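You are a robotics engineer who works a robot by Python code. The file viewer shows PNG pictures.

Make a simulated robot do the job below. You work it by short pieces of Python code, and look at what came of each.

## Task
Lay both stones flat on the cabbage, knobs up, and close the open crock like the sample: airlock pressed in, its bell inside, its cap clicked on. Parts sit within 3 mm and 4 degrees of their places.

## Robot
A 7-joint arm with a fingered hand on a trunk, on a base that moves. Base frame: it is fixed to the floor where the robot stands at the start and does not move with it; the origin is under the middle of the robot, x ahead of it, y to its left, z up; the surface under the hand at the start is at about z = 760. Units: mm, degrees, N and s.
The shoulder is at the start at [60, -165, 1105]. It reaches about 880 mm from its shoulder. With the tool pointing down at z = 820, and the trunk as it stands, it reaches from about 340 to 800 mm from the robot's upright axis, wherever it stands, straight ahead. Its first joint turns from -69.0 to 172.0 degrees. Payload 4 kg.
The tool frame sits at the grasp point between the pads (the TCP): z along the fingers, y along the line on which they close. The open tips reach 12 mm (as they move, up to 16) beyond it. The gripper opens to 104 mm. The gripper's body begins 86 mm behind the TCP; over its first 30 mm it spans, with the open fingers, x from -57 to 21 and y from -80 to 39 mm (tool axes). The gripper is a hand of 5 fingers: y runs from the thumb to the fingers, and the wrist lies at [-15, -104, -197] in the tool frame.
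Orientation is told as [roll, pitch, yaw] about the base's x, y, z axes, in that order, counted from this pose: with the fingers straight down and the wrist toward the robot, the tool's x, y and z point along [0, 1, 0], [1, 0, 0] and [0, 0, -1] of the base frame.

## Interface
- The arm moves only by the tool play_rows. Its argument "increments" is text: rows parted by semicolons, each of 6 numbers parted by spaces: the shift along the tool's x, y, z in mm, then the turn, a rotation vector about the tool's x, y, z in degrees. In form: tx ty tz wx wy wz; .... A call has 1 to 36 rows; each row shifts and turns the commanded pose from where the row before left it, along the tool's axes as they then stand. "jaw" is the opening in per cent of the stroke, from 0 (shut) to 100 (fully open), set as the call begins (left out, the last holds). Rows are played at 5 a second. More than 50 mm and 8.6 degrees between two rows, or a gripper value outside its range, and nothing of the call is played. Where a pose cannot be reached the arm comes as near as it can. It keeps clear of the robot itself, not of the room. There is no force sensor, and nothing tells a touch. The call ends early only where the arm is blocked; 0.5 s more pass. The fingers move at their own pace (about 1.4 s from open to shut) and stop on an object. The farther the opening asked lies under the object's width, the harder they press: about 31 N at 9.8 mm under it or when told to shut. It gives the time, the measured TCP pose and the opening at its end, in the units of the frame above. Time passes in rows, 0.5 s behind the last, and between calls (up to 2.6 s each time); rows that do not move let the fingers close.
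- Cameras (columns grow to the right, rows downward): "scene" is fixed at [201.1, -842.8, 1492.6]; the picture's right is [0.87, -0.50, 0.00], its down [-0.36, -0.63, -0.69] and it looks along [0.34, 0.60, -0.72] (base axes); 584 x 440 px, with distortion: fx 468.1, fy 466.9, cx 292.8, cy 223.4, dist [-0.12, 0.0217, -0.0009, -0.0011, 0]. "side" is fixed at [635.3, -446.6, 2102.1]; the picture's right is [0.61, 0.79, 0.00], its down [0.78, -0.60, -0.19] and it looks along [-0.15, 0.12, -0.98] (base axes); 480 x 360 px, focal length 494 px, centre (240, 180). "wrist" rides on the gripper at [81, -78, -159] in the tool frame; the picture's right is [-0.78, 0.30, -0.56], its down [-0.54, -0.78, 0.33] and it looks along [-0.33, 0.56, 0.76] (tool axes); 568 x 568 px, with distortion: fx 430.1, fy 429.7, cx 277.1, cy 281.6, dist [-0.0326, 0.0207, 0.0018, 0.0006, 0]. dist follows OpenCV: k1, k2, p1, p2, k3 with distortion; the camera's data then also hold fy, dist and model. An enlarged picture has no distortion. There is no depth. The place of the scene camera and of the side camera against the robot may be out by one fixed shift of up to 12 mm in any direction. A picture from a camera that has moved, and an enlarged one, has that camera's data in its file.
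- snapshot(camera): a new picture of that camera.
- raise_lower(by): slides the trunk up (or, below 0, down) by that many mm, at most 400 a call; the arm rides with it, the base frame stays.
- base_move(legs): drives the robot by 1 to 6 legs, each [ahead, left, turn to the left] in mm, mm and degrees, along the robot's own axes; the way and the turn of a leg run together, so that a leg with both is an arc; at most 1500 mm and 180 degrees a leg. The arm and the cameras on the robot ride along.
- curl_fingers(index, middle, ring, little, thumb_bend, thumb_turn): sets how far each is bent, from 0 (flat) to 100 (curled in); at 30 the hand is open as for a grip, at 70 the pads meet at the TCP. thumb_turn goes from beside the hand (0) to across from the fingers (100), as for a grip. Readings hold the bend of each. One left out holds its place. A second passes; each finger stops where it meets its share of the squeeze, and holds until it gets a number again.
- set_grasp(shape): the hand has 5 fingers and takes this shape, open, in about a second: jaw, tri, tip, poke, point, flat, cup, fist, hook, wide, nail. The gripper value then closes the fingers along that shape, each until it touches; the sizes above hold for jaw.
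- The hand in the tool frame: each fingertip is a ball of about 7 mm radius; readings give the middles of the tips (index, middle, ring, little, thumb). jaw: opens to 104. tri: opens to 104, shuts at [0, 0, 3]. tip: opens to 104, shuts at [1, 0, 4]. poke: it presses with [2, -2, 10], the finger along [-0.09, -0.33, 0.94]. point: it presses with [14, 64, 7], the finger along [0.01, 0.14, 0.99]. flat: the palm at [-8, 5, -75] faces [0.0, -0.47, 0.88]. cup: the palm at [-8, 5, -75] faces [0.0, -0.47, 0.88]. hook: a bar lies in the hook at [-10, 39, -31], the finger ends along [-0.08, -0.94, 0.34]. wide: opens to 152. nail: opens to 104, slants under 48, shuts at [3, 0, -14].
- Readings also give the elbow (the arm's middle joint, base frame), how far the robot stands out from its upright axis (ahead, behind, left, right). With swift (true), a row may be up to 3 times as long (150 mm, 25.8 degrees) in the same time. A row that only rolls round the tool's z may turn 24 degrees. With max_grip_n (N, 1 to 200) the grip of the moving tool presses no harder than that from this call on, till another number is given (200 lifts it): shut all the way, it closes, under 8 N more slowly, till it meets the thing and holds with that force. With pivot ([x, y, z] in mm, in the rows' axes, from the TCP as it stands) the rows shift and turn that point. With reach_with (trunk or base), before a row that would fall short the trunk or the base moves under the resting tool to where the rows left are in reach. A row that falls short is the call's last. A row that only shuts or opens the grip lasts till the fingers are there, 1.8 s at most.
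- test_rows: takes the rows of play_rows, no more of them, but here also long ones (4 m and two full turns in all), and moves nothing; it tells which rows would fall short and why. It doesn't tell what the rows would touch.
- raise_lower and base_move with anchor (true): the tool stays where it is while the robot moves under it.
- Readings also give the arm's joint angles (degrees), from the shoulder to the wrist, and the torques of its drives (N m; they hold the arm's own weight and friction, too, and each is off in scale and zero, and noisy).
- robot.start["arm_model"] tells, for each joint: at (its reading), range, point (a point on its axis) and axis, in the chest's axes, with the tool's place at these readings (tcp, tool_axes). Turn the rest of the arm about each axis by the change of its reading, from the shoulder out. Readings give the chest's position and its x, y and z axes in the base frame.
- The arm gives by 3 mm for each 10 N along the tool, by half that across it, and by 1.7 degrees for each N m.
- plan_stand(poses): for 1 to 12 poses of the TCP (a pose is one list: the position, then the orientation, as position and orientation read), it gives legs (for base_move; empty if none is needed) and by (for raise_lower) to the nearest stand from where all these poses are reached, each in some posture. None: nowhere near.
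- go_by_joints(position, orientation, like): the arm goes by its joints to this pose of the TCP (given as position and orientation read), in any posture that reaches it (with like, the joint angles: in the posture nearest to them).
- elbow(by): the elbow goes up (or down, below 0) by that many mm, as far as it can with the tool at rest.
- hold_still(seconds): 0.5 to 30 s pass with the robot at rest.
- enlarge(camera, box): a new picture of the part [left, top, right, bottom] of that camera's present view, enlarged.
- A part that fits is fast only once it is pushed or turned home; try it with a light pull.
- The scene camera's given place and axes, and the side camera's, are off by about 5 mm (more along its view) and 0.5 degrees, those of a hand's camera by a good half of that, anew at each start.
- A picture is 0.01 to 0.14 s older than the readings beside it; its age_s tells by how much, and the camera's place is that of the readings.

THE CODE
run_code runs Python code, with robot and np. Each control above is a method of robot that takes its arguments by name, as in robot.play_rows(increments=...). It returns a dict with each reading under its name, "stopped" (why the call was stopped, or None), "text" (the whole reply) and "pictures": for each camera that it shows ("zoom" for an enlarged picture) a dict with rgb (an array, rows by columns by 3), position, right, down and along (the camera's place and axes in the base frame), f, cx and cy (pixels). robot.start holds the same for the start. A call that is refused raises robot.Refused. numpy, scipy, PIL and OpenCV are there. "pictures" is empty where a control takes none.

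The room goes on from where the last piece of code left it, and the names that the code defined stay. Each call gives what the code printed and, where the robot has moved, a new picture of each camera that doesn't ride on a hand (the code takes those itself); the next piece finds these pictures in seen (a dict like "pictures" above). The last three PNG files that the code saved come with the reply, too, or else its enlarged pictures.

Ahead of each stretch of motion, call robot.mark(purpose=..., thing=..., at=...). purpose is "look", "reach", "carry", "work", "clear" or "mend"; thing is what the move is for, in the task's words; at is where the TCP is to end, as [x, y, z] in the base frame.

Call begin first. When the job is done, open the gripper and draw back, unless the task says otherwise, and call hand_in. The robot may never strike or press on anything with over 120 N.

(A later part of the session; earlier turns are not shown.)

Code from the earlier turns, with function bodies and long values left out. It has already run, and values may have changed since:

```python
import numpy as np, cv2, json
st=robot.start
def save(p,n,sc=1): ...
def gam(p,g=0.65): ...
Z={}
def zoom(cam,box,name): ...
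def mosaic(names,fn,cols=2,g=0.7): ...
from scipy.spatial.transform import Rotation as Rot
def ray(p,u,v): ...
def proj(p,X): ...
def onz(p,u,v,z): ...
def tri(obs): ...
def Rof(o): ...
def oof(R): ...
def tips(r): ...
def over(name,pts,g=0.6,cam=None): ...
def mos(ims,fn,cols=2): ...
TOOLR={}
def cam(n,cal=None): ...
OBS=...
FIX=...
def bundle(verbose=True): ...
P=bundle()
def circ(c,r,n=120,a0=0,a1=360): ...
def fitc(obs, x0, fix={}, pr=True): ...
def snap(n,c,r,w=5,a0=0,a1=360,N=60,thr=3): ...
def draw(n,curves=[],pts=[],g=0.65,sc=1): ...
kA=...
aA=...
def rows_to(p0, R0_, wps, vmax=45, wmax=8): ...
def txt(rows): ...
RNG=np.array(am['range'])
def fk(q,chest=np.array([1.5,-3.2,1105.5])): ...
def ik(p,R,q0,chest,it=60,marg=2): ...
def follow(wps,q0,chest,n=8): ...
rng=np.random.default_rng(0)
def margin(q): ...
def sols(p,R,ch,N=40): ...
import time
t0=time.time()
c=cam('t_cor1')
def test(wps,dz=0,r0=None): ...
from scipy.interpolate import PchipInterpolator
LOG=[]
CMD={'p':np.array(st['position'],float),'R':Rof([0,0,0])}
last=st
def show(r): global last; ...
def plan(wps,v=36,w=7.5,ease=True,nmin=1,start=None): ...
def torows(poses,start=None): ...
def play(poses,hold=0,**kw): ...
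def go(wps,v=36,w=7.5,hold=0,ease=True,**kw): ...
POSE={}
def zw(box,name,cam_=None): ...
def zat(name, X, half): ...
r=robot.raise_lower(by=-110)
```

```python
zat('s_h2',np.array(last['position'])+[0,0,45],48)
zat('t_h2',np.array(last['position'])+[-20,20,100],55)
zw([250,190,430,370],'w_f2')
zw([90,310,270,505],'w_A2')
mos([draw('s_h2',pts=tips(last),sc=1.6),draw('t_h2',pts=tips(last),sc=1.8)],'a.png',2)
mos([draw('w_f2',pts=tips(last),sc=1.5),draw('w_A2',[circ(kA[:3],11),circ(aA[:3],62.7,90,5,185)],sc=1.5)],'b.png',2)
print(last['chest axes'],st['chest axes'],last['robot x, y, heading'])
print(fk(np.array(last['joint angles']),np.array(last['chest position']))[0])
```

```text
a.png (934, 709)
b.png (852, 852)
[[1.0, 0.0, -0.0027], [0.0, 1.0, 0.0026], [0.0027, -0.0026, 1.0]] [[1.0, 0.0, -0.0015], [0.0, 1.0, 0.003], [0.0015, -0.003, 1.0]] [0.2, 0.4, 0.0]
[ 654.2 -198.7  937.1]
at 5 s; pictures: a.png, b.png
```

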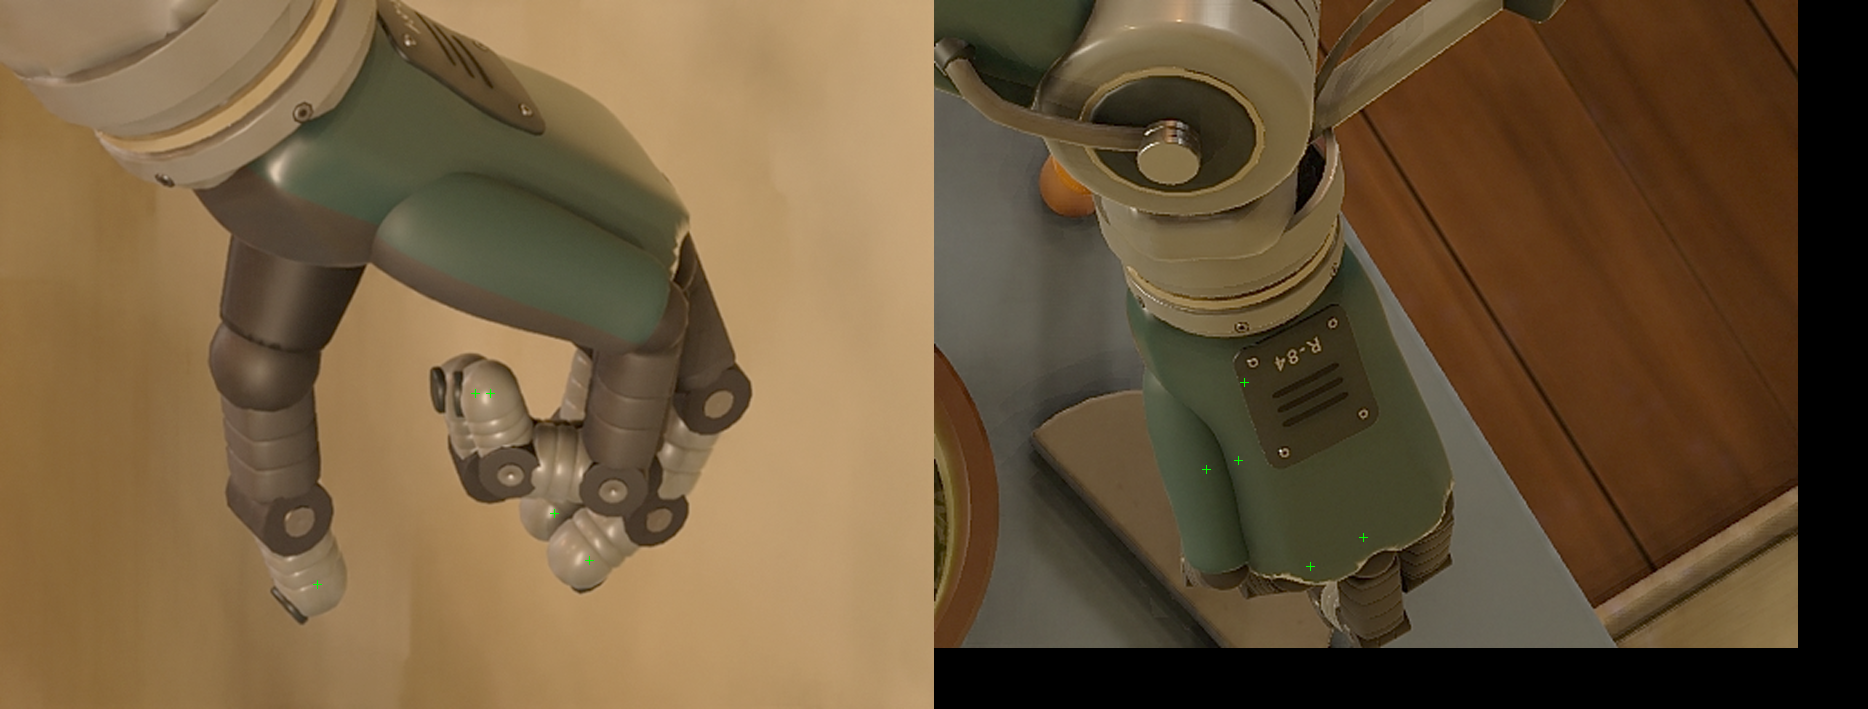

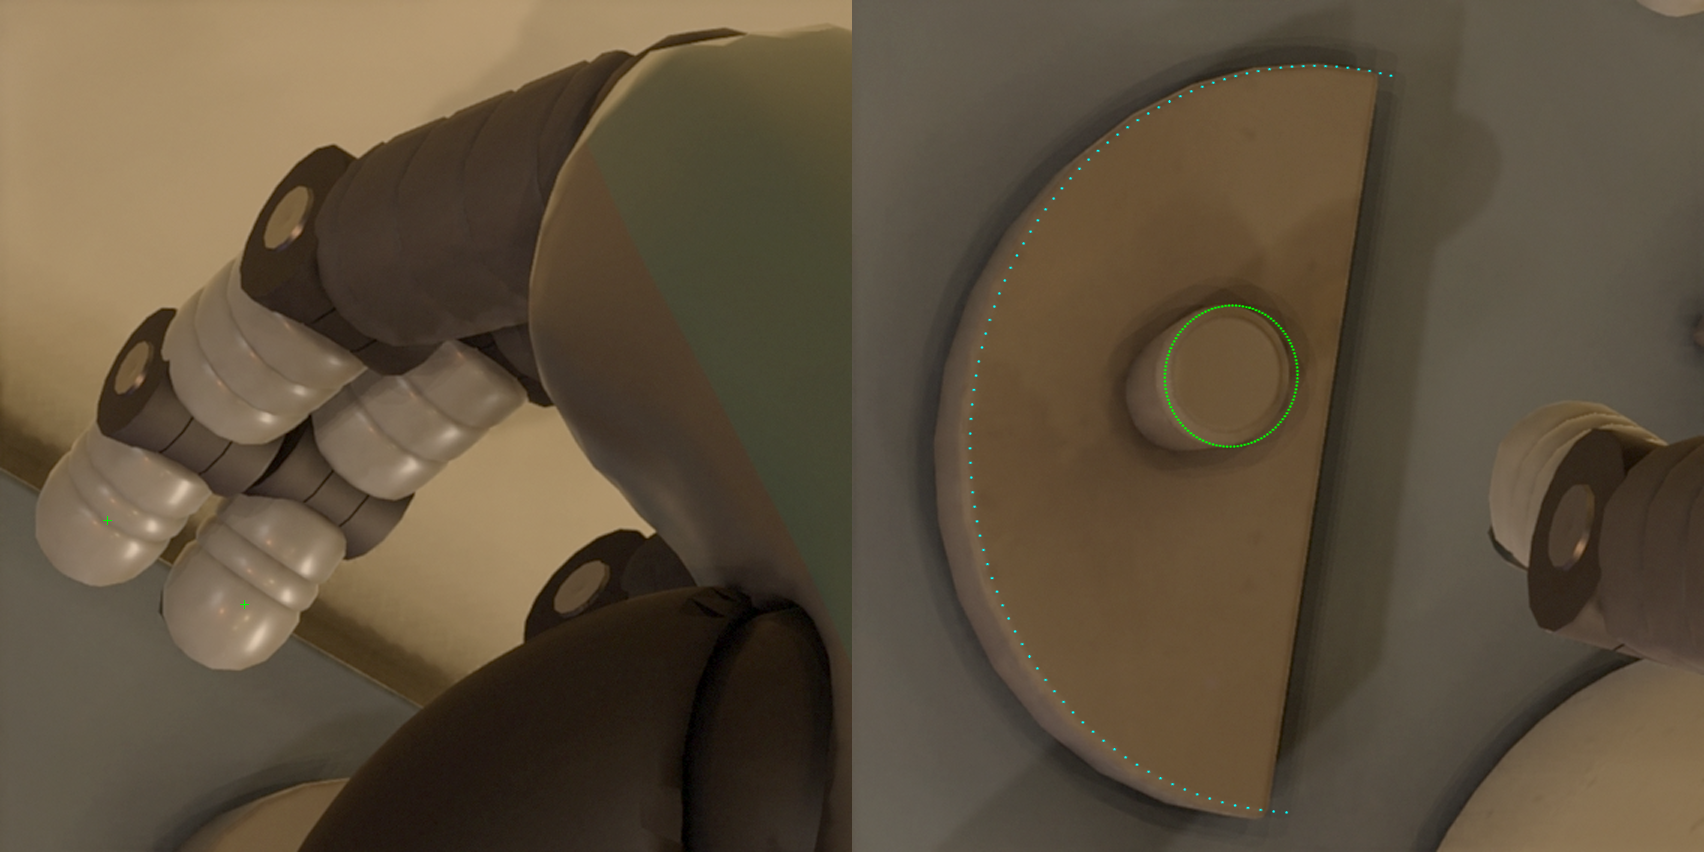

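```python
def toolcam(n):
    p=cam(n); r=POSE[n]; R=Rof(r['orientation']); q=dict(p)
    q['position']=R.T@(p['position']-np.array(r['position']))
    for k in('right','down','along'): q[k]=R.T@p[k]
    return q
def onx(n,u,v,x,sc=1):
    o,d=ray(toolcam(n),(u+.5)/sc-.5,(v+.5)/sc-.5); return o+d*(x-o[0])/d[0]
for nm,u,v,x in [('thumb IP',298,522,-10),('thumb tipball',313,588,-1),('thumb MCP',265,360,-1),('thumb base',300,250,0),('mid DIP',658,518,-17),('mid PIP',718,403,-18),('mid tip',577,558,-9.3),('idx tip',549,513,9),('lit PIP',612,490,-50),('lit DIP',510,475,-47),('lit tip',491,388,-36),('lit MCP',645,310,-45),('hypo front',375,250,-50),('hypo',450,300,-52),('hypo back',205,195,-35),('flange screw',303,112,-42),('flange screw2',165,180,-38),('ring DIP',485,480,-30)]:
    print(nm,onx('s_h2',u,v,x,1.6))
for nm,u,v,x in [('idx PIP',286,217,18),('idx DIP',133,367,16.5),('idx tip',98,524,9.1),('mid tip',230,605,-9.3),('ring PIP',580,588,-18)]:
    print(nm,onx('w_f2',u,v,x,1.5))
print('thumb IP',onx('w_A2',1571-852,526,8,1.5))
c1=toolcam('s_h2');c2=toolcam('t_h2')
def tri2(a,b): return tri([(c1,a[0]/1.6,a[1]/1.6),(c2,(b[0]-934)/1.8,b[1]/1.8)])
print('screw',tri2((303,112),(1242,327)),tri2((165,180),(1140,302)),tri2((410,40),(1253,362)),tri2((527,110),(1284,452)))
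c3=toolcam('t_h1')
for nm,u,v,z in [('cam box',935-584,22,-170),('cam box',953-584,8,-180),('cam box',950-584,32,-160),('cam box',915-584,30,-170),('bracket',845-584,82,-165)]:
    print(nm,onz(c3,u,v,z))
for u,v,z in [(1141,390,-105),(1150,440,-100),(1183,560,-80),(1130,300,-135),(1095,200,-170),(1453,490,-85),(1390,330,-125),(1345,180,-165)]:
    print('outline',onz(c2,(u-934)/1.8,v/1.8,z))
zat('t_h3',np.array(last['position'])+[-60,60,160],45)
zw([150,0,330,136],'s_h3')
mos([draw('t_h3',pts=[cam('w_1')['position']],sc=1.6),draw('s_h3',sc=1.3)],'a.png')
```

```text
thumb IP [-10.  -37.6 -20.3]
thumb tipball [ -1.  -30.2   4.1]
thumb MCP [ -1.  -42.7 -54.4]
thumb base [  0.  -35.8 -77.8]
mid DIP [-17.   40.4  -9.6]
mid PIP [-18.   50.6 -36.5]
mid tip [-9.3 26.3  2.9]
idx tip [ 9.  27.3  4. ]
lit PIP [-50.   13.3 -44.3]
lit DIP [-47.   -7.6 -50.2]
lit tip [-36.   -8.3 -63.3]
lit MCP [-45.   18.8 -81.4]
hypo front [ -50.   -39.9 -108.5]
hypo [-52.  -25.1 -96.2]
hypo back [ -35.   -68.2 -116.3]
flange screw [ -42.   -52.2 -134.5]
flange screw2 [ -38.   -77.  -122.8]
ring DIP [-30.   -5.4 -37.2]
idx PIP [ 18.   45.8 -29.7]
idx DIP [16.5 39.9 -4.9]
idx tip [ 9.1 28.7  6. ]
mid tip [-9.3 30.   7. ]
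ring PIP [-18.   22.5 -38.7]
thumb IP [  8.  -38.6 -14.2]
screw (array([ -17.6,  -39.4, -117.8]), [3.4, 3.4]) (array([ -36.2,  -64.9, -117. ]), [11.0, 11.0]) (array([ -24.8,  -25.3, -135.1]), [0.3, 0.3]) (array([ -24.9,   -0.7, -116.5]), [0.3, 0.3])
cam box [  87.7  -84.5 -170. ]
cam box [  99.3  -86.4 -180. ]
cam box [  96.6  -75.4 -160. ]
cam box [  73.5  -85.5 -170. ]
bracket [  17.8  -75.7 -165. ]
outline [ -49.8  -33.9 -105. ]
outline [ -53.1  -20.8 -100. ]
outline [-57.   12.3 -80. ]
outline [ -46.5  -55.1 -135. ]
outline [ -49.   -79.7 -170. ]
outline [ 19.2  28.4 -85. ]
outline [  15.   -17.4 -125. ]
outline [  13.6  -56.  -165. ]
a.png (768, 576)
at 5 s; pictures: a.png
```

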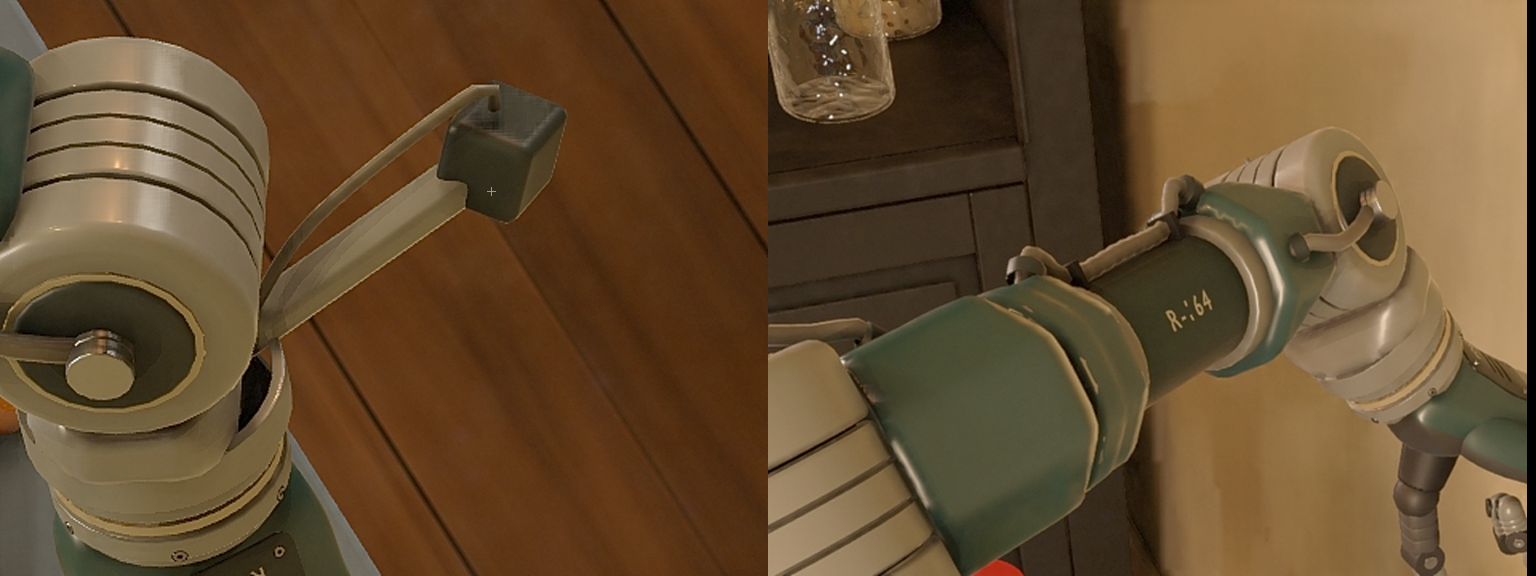

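```python
def us(u,v,sc,ox=0,oy=0): return ((u-ox+.5)/sc-.5,(v-oy+.5)/sc-.5)
zw([70,175,165,270],'w_cor2')
mos([draw('w_cor2',pts=[P['cor1']])],'a.png',1)
kk=fitc({'w_A2':[us(u,v,1.5,852) for u,v in[(1157,375),(1226,305),(1290,375),(1226,446)]]},kA,{2:797.5})
OBS['knobA'].append(('w_A2',*proj(cam('w_A2'),kk[:3])[0]))
OBS['Ac2'].append(('w_A2',*us(1378,75,1.5,852)))
OBS['Ac1'].append(('w_A2',*us(1268,815,1.5,852)))
T=tips(last)
FIX+=[(T[4],'s_h2',*us(315,585,1.6),1.5),(T[1],'s_h2',*us(580,556,1.6),1.5),(T[0],'w_f2',*us(101,521,1.5),1.0),(T[1],'w_f2',*us(233,602,1.5),1.0)]
P=bundle()
```

```text
a.png (568, 568)
[ 655.1 -203.8  797.5   11. ] rms 0.0 4
s [2.58, -5.99, 1.6, -0.29, -0.54, -0.08]
t [-0.04, 2.0, -4.0, -0.11, 0.06, -0.16]
w [-0.77, -0.44, -0.18, 0.24, 0.21, -0.04]
bell [ 534.2 -165.3  805. ] [0.9 1.  1.4] [('s_bell', [-0.2, -0.2]), ('t_hand', [-0.0, 0.4]), ('w_bell', [-0.1, 0.1])]
knobA [ 655.3 -204.5  797.2] [0.8 0.9 1.7] [('t_st1', [0.6, -0.0]), ('w_stA', [-0.0, 0.5]), ('w_A2', [0.2, 0.0])]
knobB [ 701.2 -379.6  797.3] [1.1 1.1 1.8] [('t_st2', [-0.0, 0.1]), ('s_st1', [-0.1, -0.0])]
Bc1 [ 659.2 -432.6  776.3] [1.1 1.2 1.9] [('t_st2', [0.0, -0.2]), ('s_st1', [0.2, 0.1])]
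Bc2 [ 694.6 -312.2  776.4] [1.  1.  1.5] [('t_st2', [0.1, -0.2]), ('s_st1', [-0.3, 0.4]), ('w_rim', [0.4, -0.4])]
Ac1 [ 595.1 -235.7  778.3] [0.9 0.9 1.6] [('t_st1', [0.5, -0.1]), ('w_stA', [-0.2, 0.5]), ('w_A2', [0.3, -0.1])]
Ac2 [ 719.9 -224.8  777.9] [0.9 0.9 1.7] [('t_st1', [-1.0, 0.0]), ('w_stA', [-0.2, -0.6]), ('w_A2', [-0.1, -0.2])]
cap [ 638.9 -525.7  781.9] [1.2 1.3 2.1] [('t_air', [0.0, -0.1]), ('s_air', [0.1, 0.0])]
airtop [ 552.8 -559.2  855.7] [1.2 1.4 1.7] [('t_air', [0.1, -0.0]), ('s_air', [-0.1, 0.2]), ('w_air', [0.2, -0.1])]
blk1 [ 527.2 -525.7  795.1] [1.2 1.4 1.8] [('t_air', [-0.5, -0.2]), ('s_air', [0.4, -0.3]), ('w_air', [-0.4, -0.1])]
blk2 [ 518.9 -584.5  796. ] [1.3 1.5 1.9] [('t_air', [-0.0, 0.0]), ('s_air', [0.3, -0.2]), ('w_air', [-0.2, 0.3])]
blk3 [ 578.4 -592.1  793.8] [1.3 1.5 2.2] [('t_air', [-0.0, 0.2]), ('s_air', [-0.2, -0.0])]
grom [ 308.7 -423.5  801.8] [1.4 1.6 2. ] [('t_lid', [0.0, 0.2]), ('s_lid', [-0.2, -0.0])]
cor1 [ 799.8 -123.9  758. ] [1.1 1.  1.6] [('s_cor1', [0.2, -0.1]), ('t_cor1', [0.0, -0.1]), ('w_cor1', [-0.0, 0.1])]
[('s_hand', [-1.5, 0.1]), ('s_hand', [-0.9, 0.9]), ('s_hand', [0.2, 0.4]), ('t_hand', [0.5, -0.7]), ('w_fing', [0.4, -0.2]), ('w_fing', [-0.5, 0.3]), ('w_fing', [-0.5, -0.8]), ('s_h2', [0.4, -0.5]), ('s_h2', [1.8, 0.6]), ('w_f2', [0.1, -0.0]), ('w_f2', [0.7, 0.3])]
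at 5 s; pictures: a.png
```

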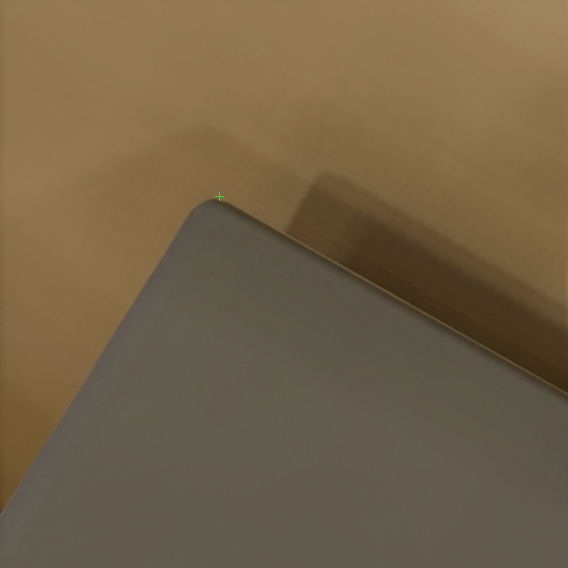

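```python
def sync():
    CMD['p']=np.array(last['position'],float); CMD['R']=Rof(last['orientation'])
sync()
Rg=Rof([0,0,-12])
tgt=np.array([655.3,-204.5,794.5])-Rg@np.array([0,1.0,0])
go([(tgt,Rg)],v=30)
zw([150,230,390,470],'w_A3')
zat('t_A3',[655,-205,800],45)
zat('s_A3',[640,-215,880],60)
mos([draw('w_A3',[circ(P['knobA'],11)],pts=tips(last)),draw('t_A3',sc=1.3),draw('s_A3')],'a.png',3)
```

```text
t 7.1 stopped None pos [652.4, -202.7, 790.9] ori [0.0, 0.1, -12.3] w 42.8
  cmd [ 654.3 -204.3  794.5] [  0.   0. -12.] bend [53.0, 54.0, 95.0, 96.0, 54.0, 100.0] 
  tips [[9.1, 28.5, 4.3], [-9.3, 29.2, 4.1], [-25.1, -6.9, -54.8], [-36.1, -8.5, -62.3], [-1.2, -29.3, 3.2]] 
  q [-59.0, 142.9, 41.8, 92.4, 75.2, -45.8, 75.4] elbow [306.4, -358.8, 1127.3] chest [3.1, -1.8, 996.4] 
  tq [17.58, 2.42, 5.71, -3.33, -0.57, 0.32, -0.11]
a.png (624, 568)
at 7 s; pictures: scene, side, a.png
```

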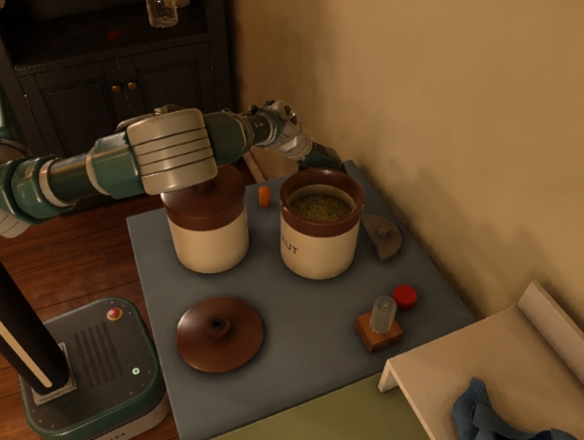

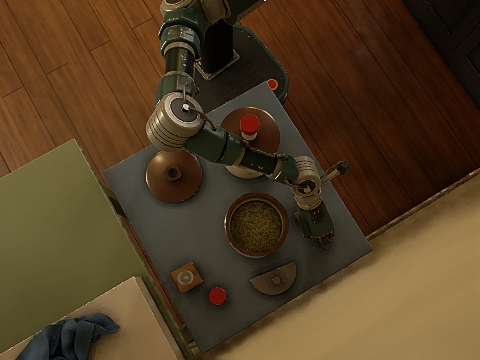

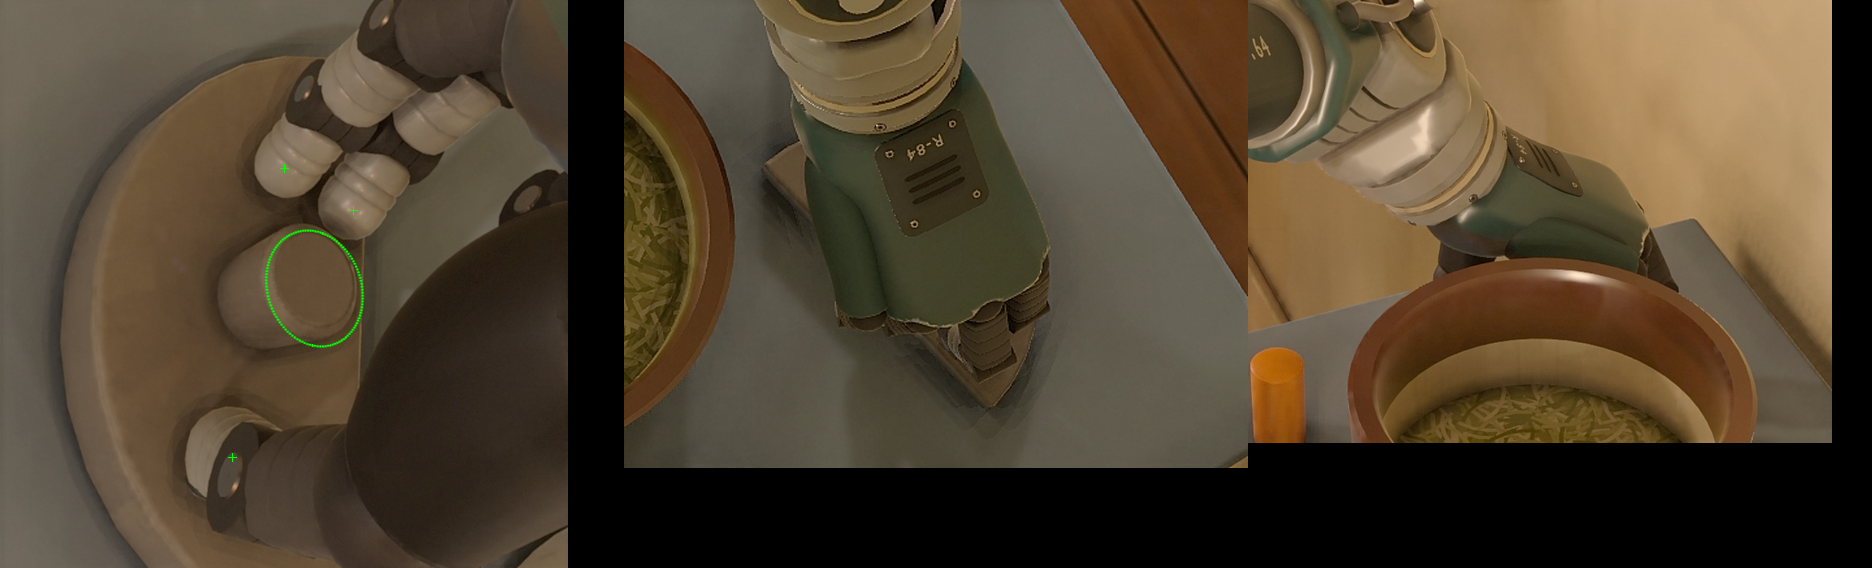

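```python
def rel(d,R=None,**kw): return go([(CMD['p']+np.array(d,float),CMD['R'] if R is None else R)],**kw)
rel([2.2,-1.0,3.6],hold=5,jaw=0,max_grip_n=18)
zw([150,230,390,470],'w_A4')
mos([draw('w_A4',[circ(P['knobA'],11),circ([658,-232.7,777.3],62.7,90,5,185)],pts=tips(last),sc=1.5)],'a.png',1)
```

```text
t 8.8 stopped None pos [655.7, -203.1, 794.4] ori [0.0, 0.1, -12.3] w 15.5
  cmd [ 656.5 -205.3  798.1] [  0.   0. -12.] bend [65.0, 65.0, 96.0, 97.0, 64.0, 100.0] 
  tips [[8.7, 13.6, 4.4], [-8.9, 15.0, 3.4], [-24.9, -7.3, -56.7], [-36.1, -8.5, -63.6], [0.8, -14.1, 2.7]] 
  q [-58.8, 143.0, 42.0, 91.9, 76.0, -46.0, 74.5] elbow [305.1, -357.2, 1130.3] chest [3.2, -1.7, 996.4] 
  tq [17.79, 2.65, 5.85, -3.46, -0.75, 0.35, -0.09]
a.png (852, 852)
at 9 s; pictures: scene, side, a.png
```

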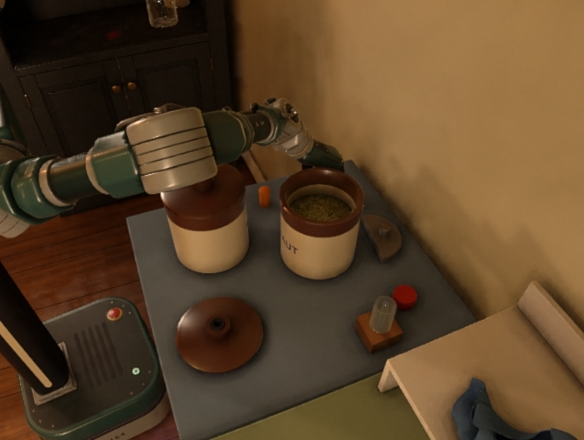

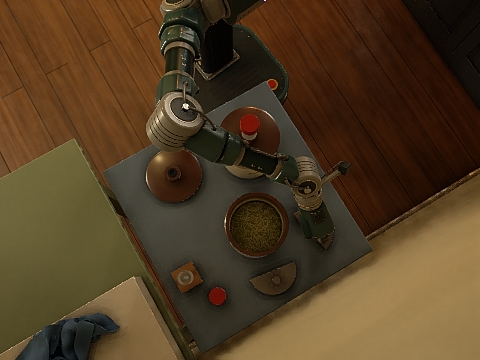

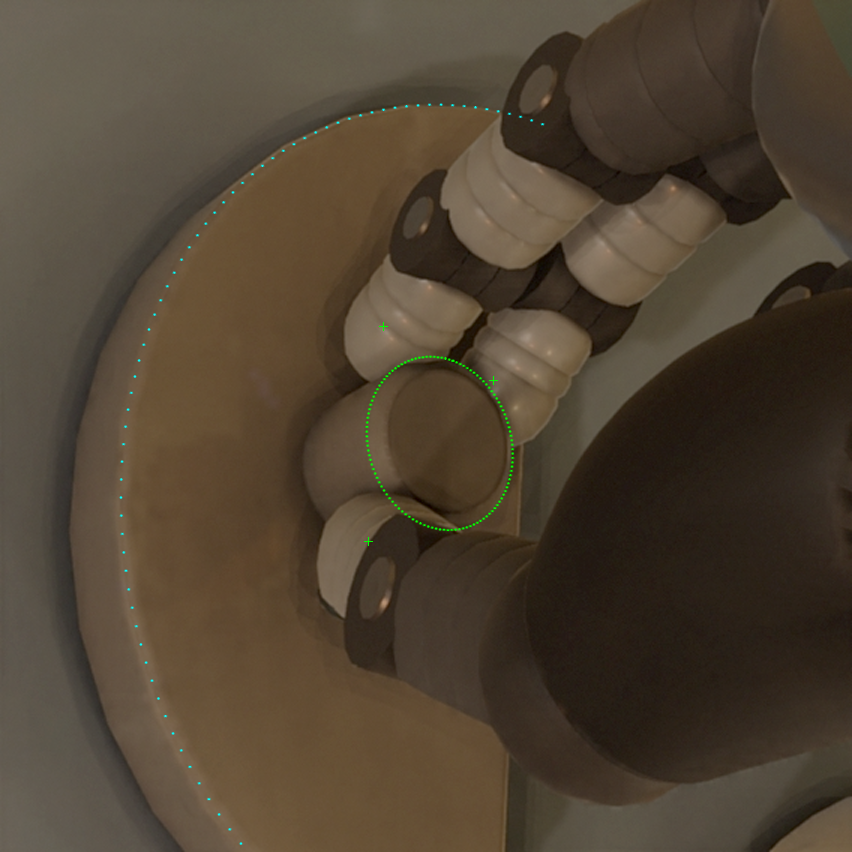

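```python
CC=np.array([563.9,-340.0,920.2])
def totool(X,r=None):
    r=r or last; return Rof(r['orientation']).T@(np.array(X,float)-np.array(r['position']))
def tobase(x,r=None):
    r=r or last; return np.array(r['position'])+np.array(x,float)@Rof(r['orientation']).T
cA_t=totool([658,-232.9,777.3]); print(cA_t)
graspA=last
off=CMD['p']-np.array(last['position'])
Rp=Rof([0,0,15]); arc=np.array([np.cos(np.radians(122.3)),np.sin(np.radians(122.3)),0])
tp=np.array([CC[0],CC[1],953])+arc*0.8-Rp@cA_t; print(tp)
robot.mark(purpose='carry',thing='first stone',at=[tp[0],tp[1],895])
c=CMD['p']
go([(c+[0,0,30],CMD['R']),(c+[0,0,135],CMD['R']),([640,-222,978],[0,0,-6]),([580,-290,984],[0,0,10]),(tp+off,Rp)],v=28,w=5)
def stone_curves(cen,ang,R=np.eye(3),z=0):
    a=circ([0,0,z],62.7,70,ang-87.8,ang+87.8); e=np.linspace(a[0],a[-1],30)
    return np.vstack([a,e])@R.T+cen
zw(None,'w_A5'); zat('s_A5',CC+[0,0,30],60); zat('t_A5',CC+[0,0,20],45)
cv=[stone_curves(tobase(cA_t),122.3),stone_curves(tobase(cA_t),122.3,z=-17),circ(CC,66.5)]
mos([draw('s_A5',cv,sc=1.4),draw('t_A5',cv,sc=1.7)],'a.png');mos([draw('w_A5',cv,sc=1.7)],'b.png',1)
```

```text
[-28.6   8.6  17.1]
[ 547.7 -313.9  970.1]
t 12.0 stopped None pos [547.6, -316.1, 974.4] ori [0.1, 0.0, 14.8] w 0.1
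  cmd [ 548.6 -316.1  973.8] [ 0.  0. 15.] bend [70.0, 72.0, 100.0, 100.0, 70.0, 100.0] 
  tips [[8.2, 5.6, 4.7], [-8.4, 0.9, 1.7], [-24.6, -5.6, -65.4], [-36.5, -4.7, -69.5], [1.8, 0.2, 1.3]] 
  q [-35.7, 113.4, 51.5, 97.1, 103.5, -63.9, 11.6] elbow [158.6, -472.2, 1106.9] chest [1.3, -4.1, 995.7] 
  tq [11.01, 10.26, 6.81, -2.79, -0.03, 0.7, -0.13]
a.png (818, 620)
b.png (966, 966)
at 12 s; pictures: scene, side, a.png, b.png
```

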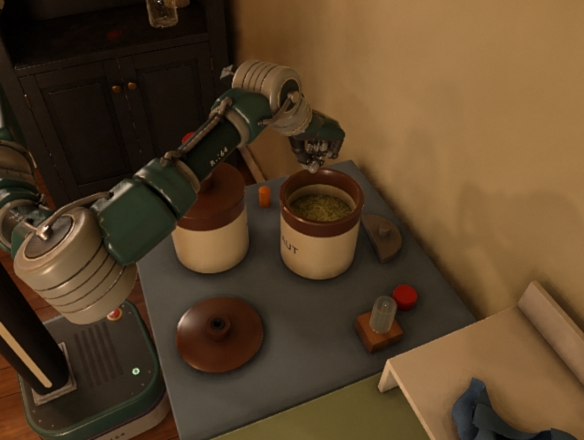

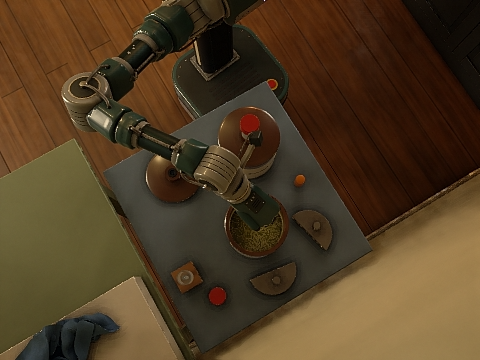

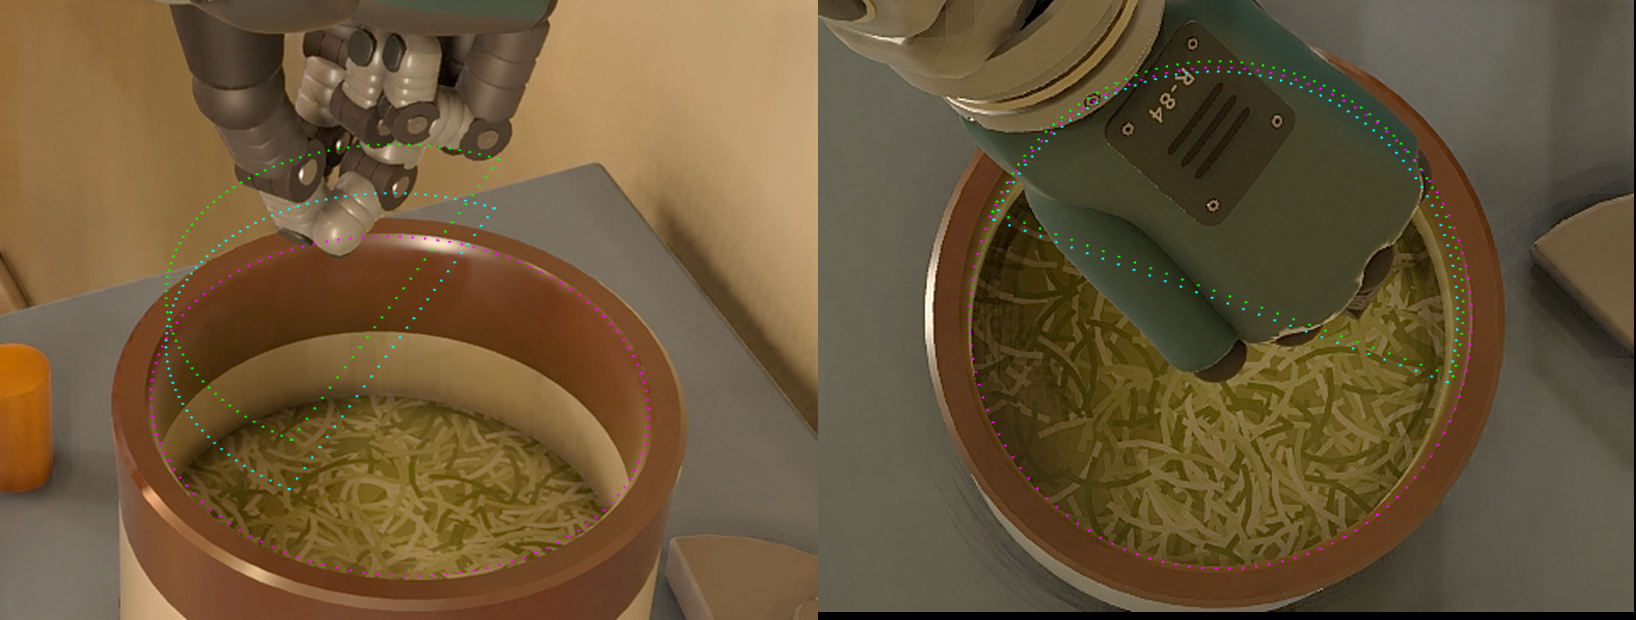

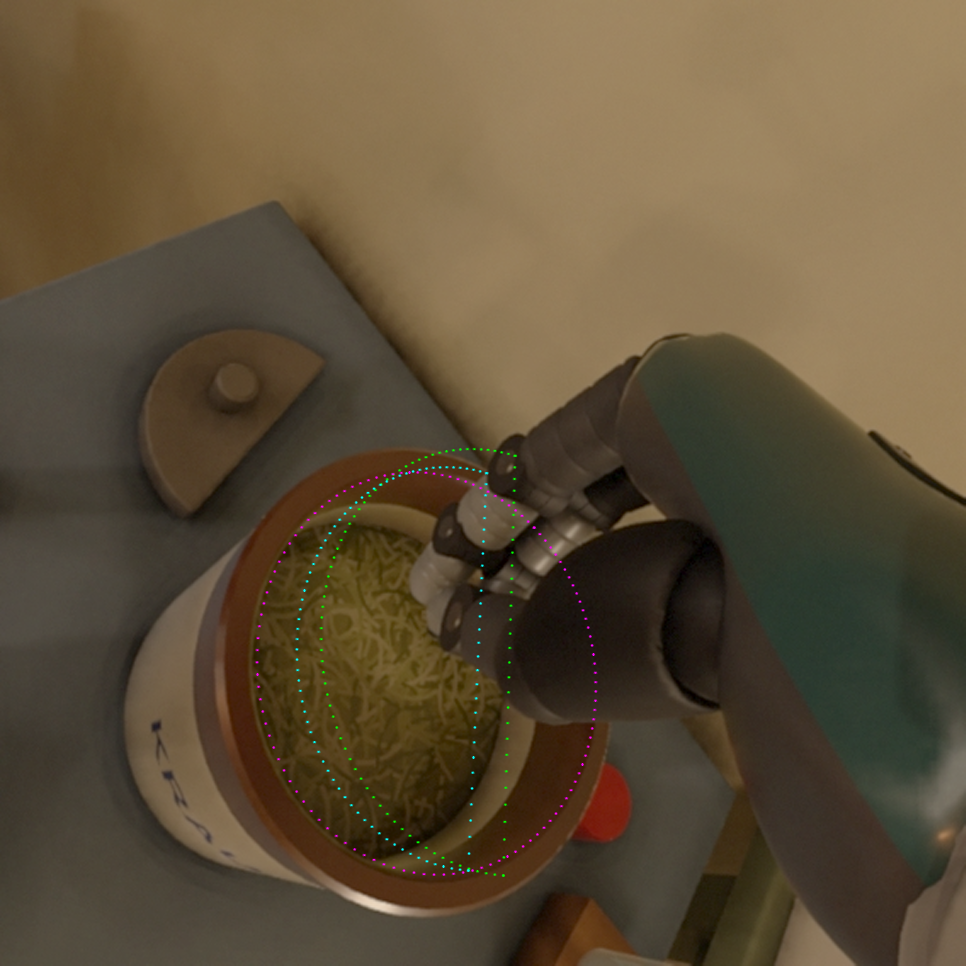

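```python
zw([275,195,355,255],'t_st1b')
zw([70,180,210,320],'w_stAb')
cv=[stone_curves(np.array([658,-232.7,777.5]),95),circ(P['knobA'],11),circ(P['knobA']-[0,0,20],11)]
mos([draw('t_st1',cv,sc=1.5),draw('t_st1b',cv,sc=1.5),draw('w_stAb',cv)],'a.png',3)
T=tips(graspA); print(T, P['knobA'])
def ball(n,X,r):
    p=cam(n); d=X-p['position']; d/=np.linalg.norm(d); a=np.cross(d,[0,0,1.]); a/=np.linalg.norm(a); b=np.cross(d,a)
    t=np.linspace(0,2*np.pi,50); return X+r*(np.outer(np.cos(t),a)+np.outer(np.sin(t),b))
mos([draw('w_A4',[ball('w_A4',T[i],7) for i in(0,1,4)]+[circ(P['knobA']-[0,0,20],11)],sc=2,g=0.5)],'b.png',1)
print(LOG[-2]['text'])
```

```text
a.png (720, 568)
[[ 670.8 -197.5  790. ]
 [ 668.5 -215.   791. ]
 [ 643.4 -225.9  851.1]
 [ 639.8 -236.6  858. ]
 [ 642.1 -199.3  791.7]] [ 655.3 -204.5  797.2]
b.png (1136, 1136)
t: 8.8
position: [655.7, -203.1, 794.4]
orientation: [0.0, 0.1, -12.3]
gripper_width: 15.5
shape: tri
bend: [65.0, 65.0, 96.0, 97.0, 64.0, 100.0]
fingertips: [[8.7, 13.6, 4.4], [-8.9, 15.0, 3.4], [-24.9, -7.3, -56.7], [-36.1, -8.5, -63.6], [0.8, -14.1, 2.7]]
joint angles: [-58.8, 143.0, 42.0, 91.9, 76.0, -46.0, 74.5]
joint torques: [17.79, 2.65, 5.85, -3.46, -0.75, 0.35, -0.09]
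elbow: [305.1, -357.2, 1130.3]
joints allow a turn about the tool's z of: [30.0, -80.0]
trunk travel left (down, up): [-490.0, 420.0]
robot x, y, heading: [0.2, 0.4, 0.0]
stands out: [708.0, 240.0, 240.0, 443.0]
chest position: [3.2, -1.7, 996.4]
chest axes: [[1.0, 0.0001, -0.003], [0.0, 1.0, 0.0027], [0.003, -0.0027, 1.0]]
at 12 s; pictures: b.png
```

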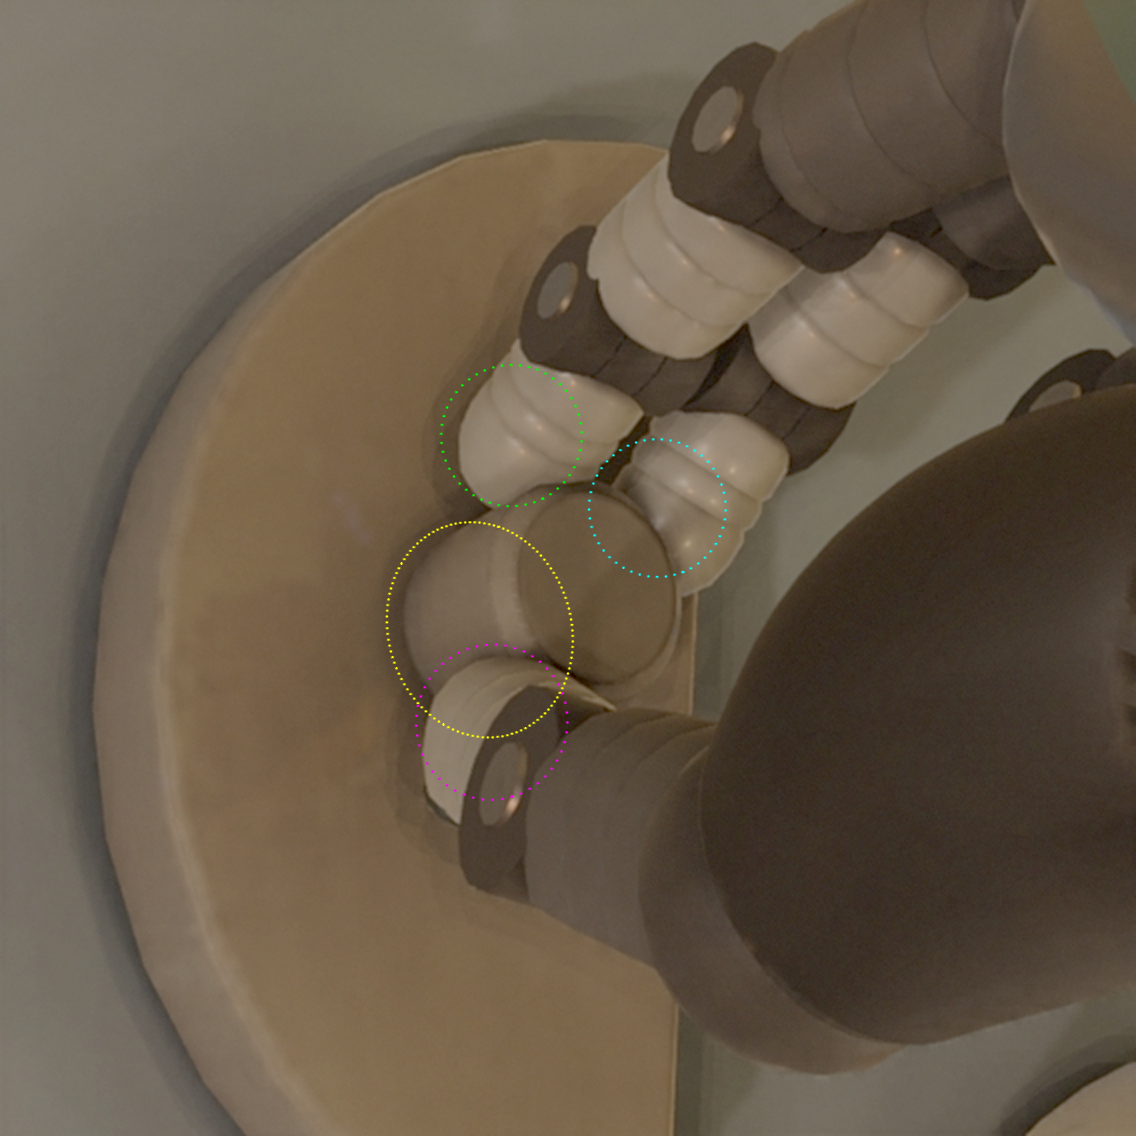

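View /workdir/runs/start0/a.png

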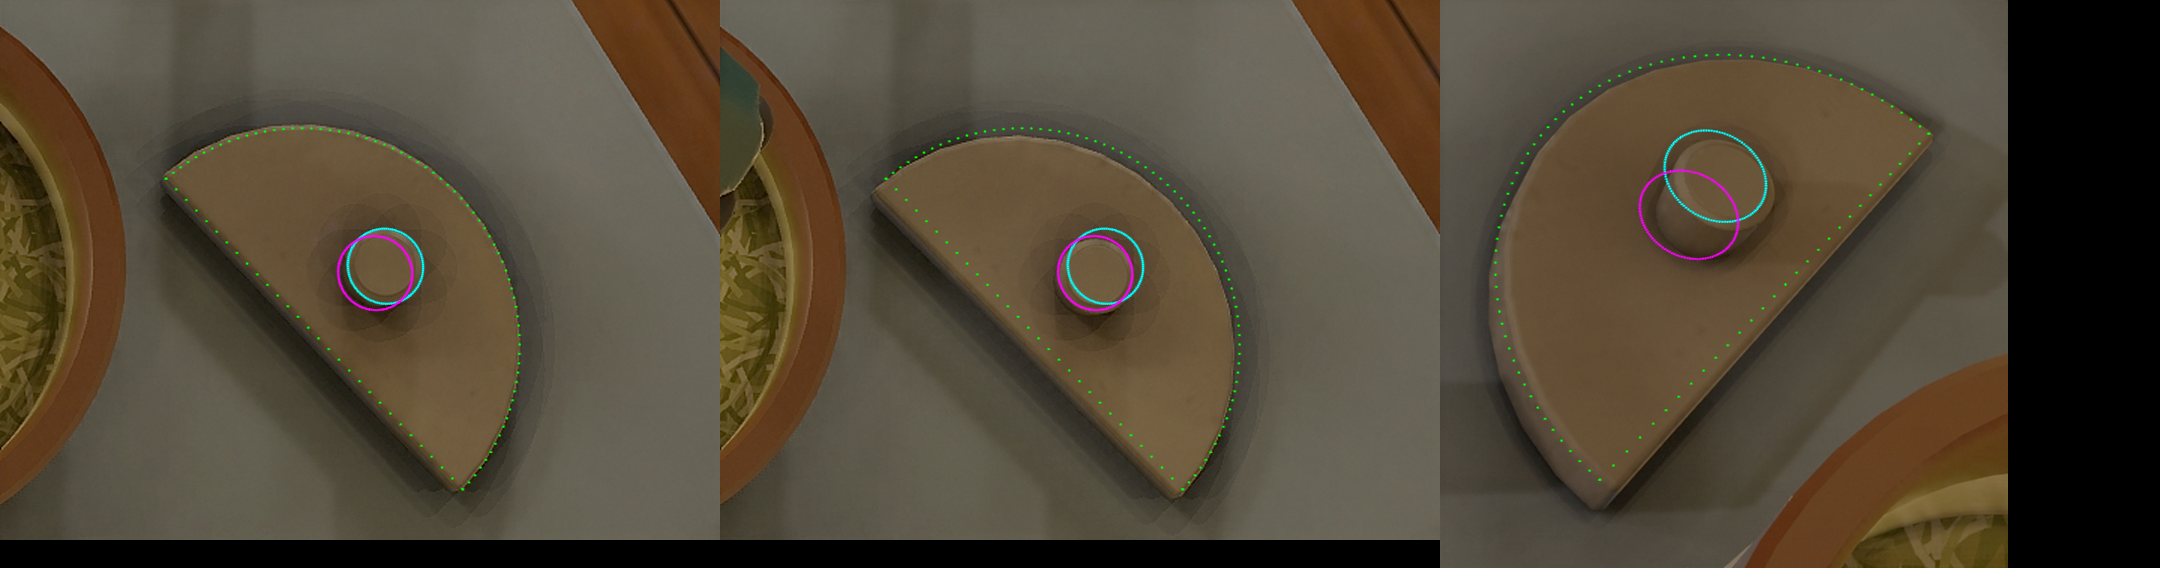

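```python
POSE['w_A4']={k:v for k,v in graspA.items() if k!='pictures'}
print('PIP',onx('w_A4',718,118,17.5,2),'DIP',onx('w_A4',557,290,16,2),'thumb IP',onx('w_A4',504,785,9.5,2))
k2=fitc({'t_st1b':[us(u,v,1.5,720) for u,v in[(1061,273),(1099,235),(1137,273),(1099,311)]]},kA,{2:797.2,3:11})
k3=fitc({'w_stAb':[(1675-1440,172),(1718-1440,140),(1775-1440,190),(1735-1440,229)]},kA,{2:797.2,3:11})
kn=(k2[:3]+k3[:3])/2; print(kn)
Rg=Rof([0,0,-12])
tgt=np.array([kn[0],kn[1],790.8])-Rg@np.array([-0.5,0.8,0])
robot.mark(purpose='mend',thing='first stone',at=tgt.tolist())
o=np.array([1.9,-1.6,3.6])
go([([630,-240,965],[0,0,-6]),(tgt+o+[0,0,90],Rg),(tgt+o+[0,0,30],Rg),(tgt+o,Rg)],v=34,w=6,jaw=40)
print('tgt',tgt)
zw([150,230,390,470],'w_A6')
mos([draw('w_A6',[circ(kn,11),circ(kn-[0,0,20],11)]+[ball('w_A6',tips(last)[i],7) for i in(0,1,4)],sc=1.6,g=0.5)],'a.png',1)
```

```text
PIP [ 17.5  29.9 -34. ] DIP [ 16.   21.1 -10.5] thumb IP [  9.5 -28.  -21.8]
[ 656.  -207.2  797.2   11. ] rms 0.09 4
[ 655.6 -207.3  797.2   11. ] rms 0.17 4
[ 655.8 -207.2  797.2]
t 14.6 stopped None pos [655.3, -208.4, 794.3] ori [0.1, 0.1, -12.2] w 40.4
  cmd [ 657.  -208.2  794.4] [  0.   0. -12.] bend [54.0, 54.0, 95.0, 96.0, 55.0, 100.0] 
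  tips [[8.3, 28.0, 4.3], [-8.5, 27.4, 4.2], [-25.0, -7.3, -54.5], [-37.0, -8.0, -62.2], [-0.1, -28.7, 2.9]] 
  q [-58.9, 142.3, 42.2, 91.6, 76.1, -45.7, 73.5] elbow [307.9, -361.5, 1123.7] chest [2.6, -3.4, 995.0] 
  tq [17.98, 2.66, 5.88, -3.1, -0.6, 0.23, -0.1]
tgt [ 655.1 -206.6  790.8]
a.png (909, 909)
at 15 s; pictures: scene, side, a.png
```

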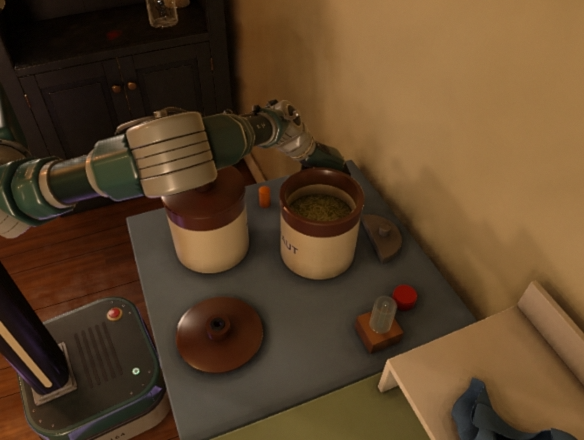

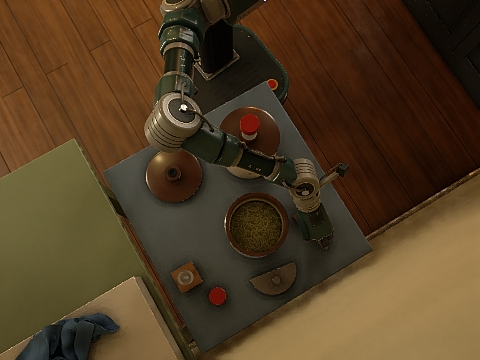

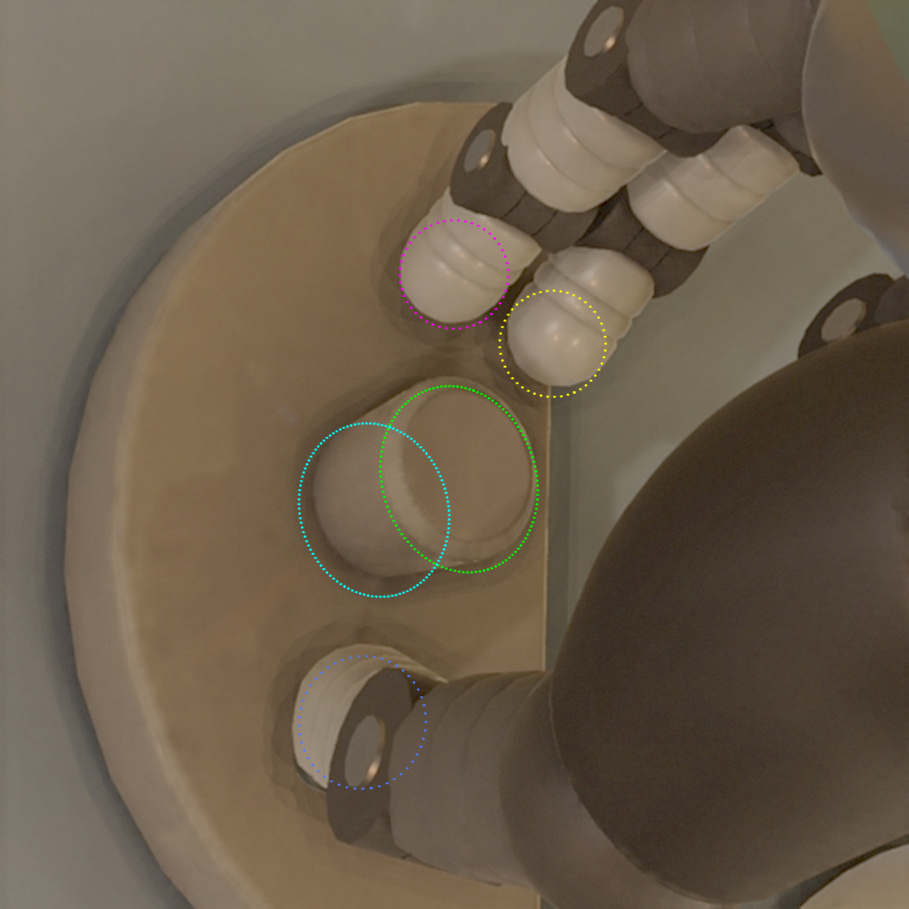

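```python
rel([0.6,2.4,-4.5])
play([],hold=4,jaw=0,max_grip_n=200)
graspA=last
zw([150,230,390,470],'w_A7')
rel([0,0,12],v=4,ease=False)
zw([150,230,390,470],'w_A8')
mos([draw(n,[ball(n,tips(POSE[n])[i],7) for i in(0,1,4)],sc=1.5,g=0.5) for n in('w_A7','w_A8')],'a.png',2)
```

```text
t 15.3 stopped None pos [657.4, -204.8, 790.0] ori [0.2, 0.0, -12.2] w 40.8
  cmd [ 657.6 -205.8  789.9] [  0.   0. -12.] bend [54.0, 54.0, 95.0, 96.0, 55.0, 100.0] 
  tips [[8.3, 28.0, 4.3], [-8.5, 27.4, 4.2], [-25.0, -7.3, -54.5], [-37.0, -8.0, -62.2], [-0.1, -28.7, 2.9]] 
  q [-60.4, 142.2, 43.4, 91.4, 74.7, -46.1, 74.3] elbow [308.4, -361.6, 1118.6] chest [3.1, -3.0, 996.0] 
  tq [16.68, 2.25, 4.85, -2.45, -0.42, 0.07, -0.17]
t 16.6 stopped None pos [657.5, -205.2, 790.5] ori [0.2, 0.0, -12.2] w 9.9
  cmd [ 657.6 -205.8  789.9] [  0.   0. -12.] bend [66.0, 64.0, 95.0, 96.0, 66.0, 100.0] 
  tips [[9.5, 11.2, 4.2], [-9.1, 15.1, 4.0], [-24.5, -7.4, -55.4], [-35.1, -8.4, -61.8], [0.0, -15.8, 4.1]] 
  q [-60.4, 142.2, 43.4, 91.4, 74.8, -46.2, 74.2] elbow [308.4, -361.6, 1118.6] chest [3.0, -2.9, 995.8] 
  tq [15.67, 2.97, 4.7, -2.5, -0.36, 0.09, -0.2]
t 17.9 stopped None pos [657.1, -205.2, 800.6] ori [0.1, 0.1, -12.2] w 5.8
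  cmd [ 657.6 -205.8  801.9] [  0.   0. -12.] bend [73.0, 58.0, 100.0, 100.0, 67.0, 100.0] 
  tips [[6.7, -0.7, 1.1], [-10.4, 21.7, 6.0], [-25.0, -6.7, -64.6], [-36.9, -5.9, -70.1], [-0.7, -5.6, 1.1]] 
  q [-59.1, 142.0, 43.7, 91.7, 76.2, -47.1, 73.1] elbow [305.4, -362.0, 1124.7] chest [3.6, -3.1, 995.8] 
  tq [18.88, 2.66, 6.78, -3.85, -0.67, 0.4, -0.17]
a.png (852, 852)
at 18 s; pictures: scene, side, a.png
```

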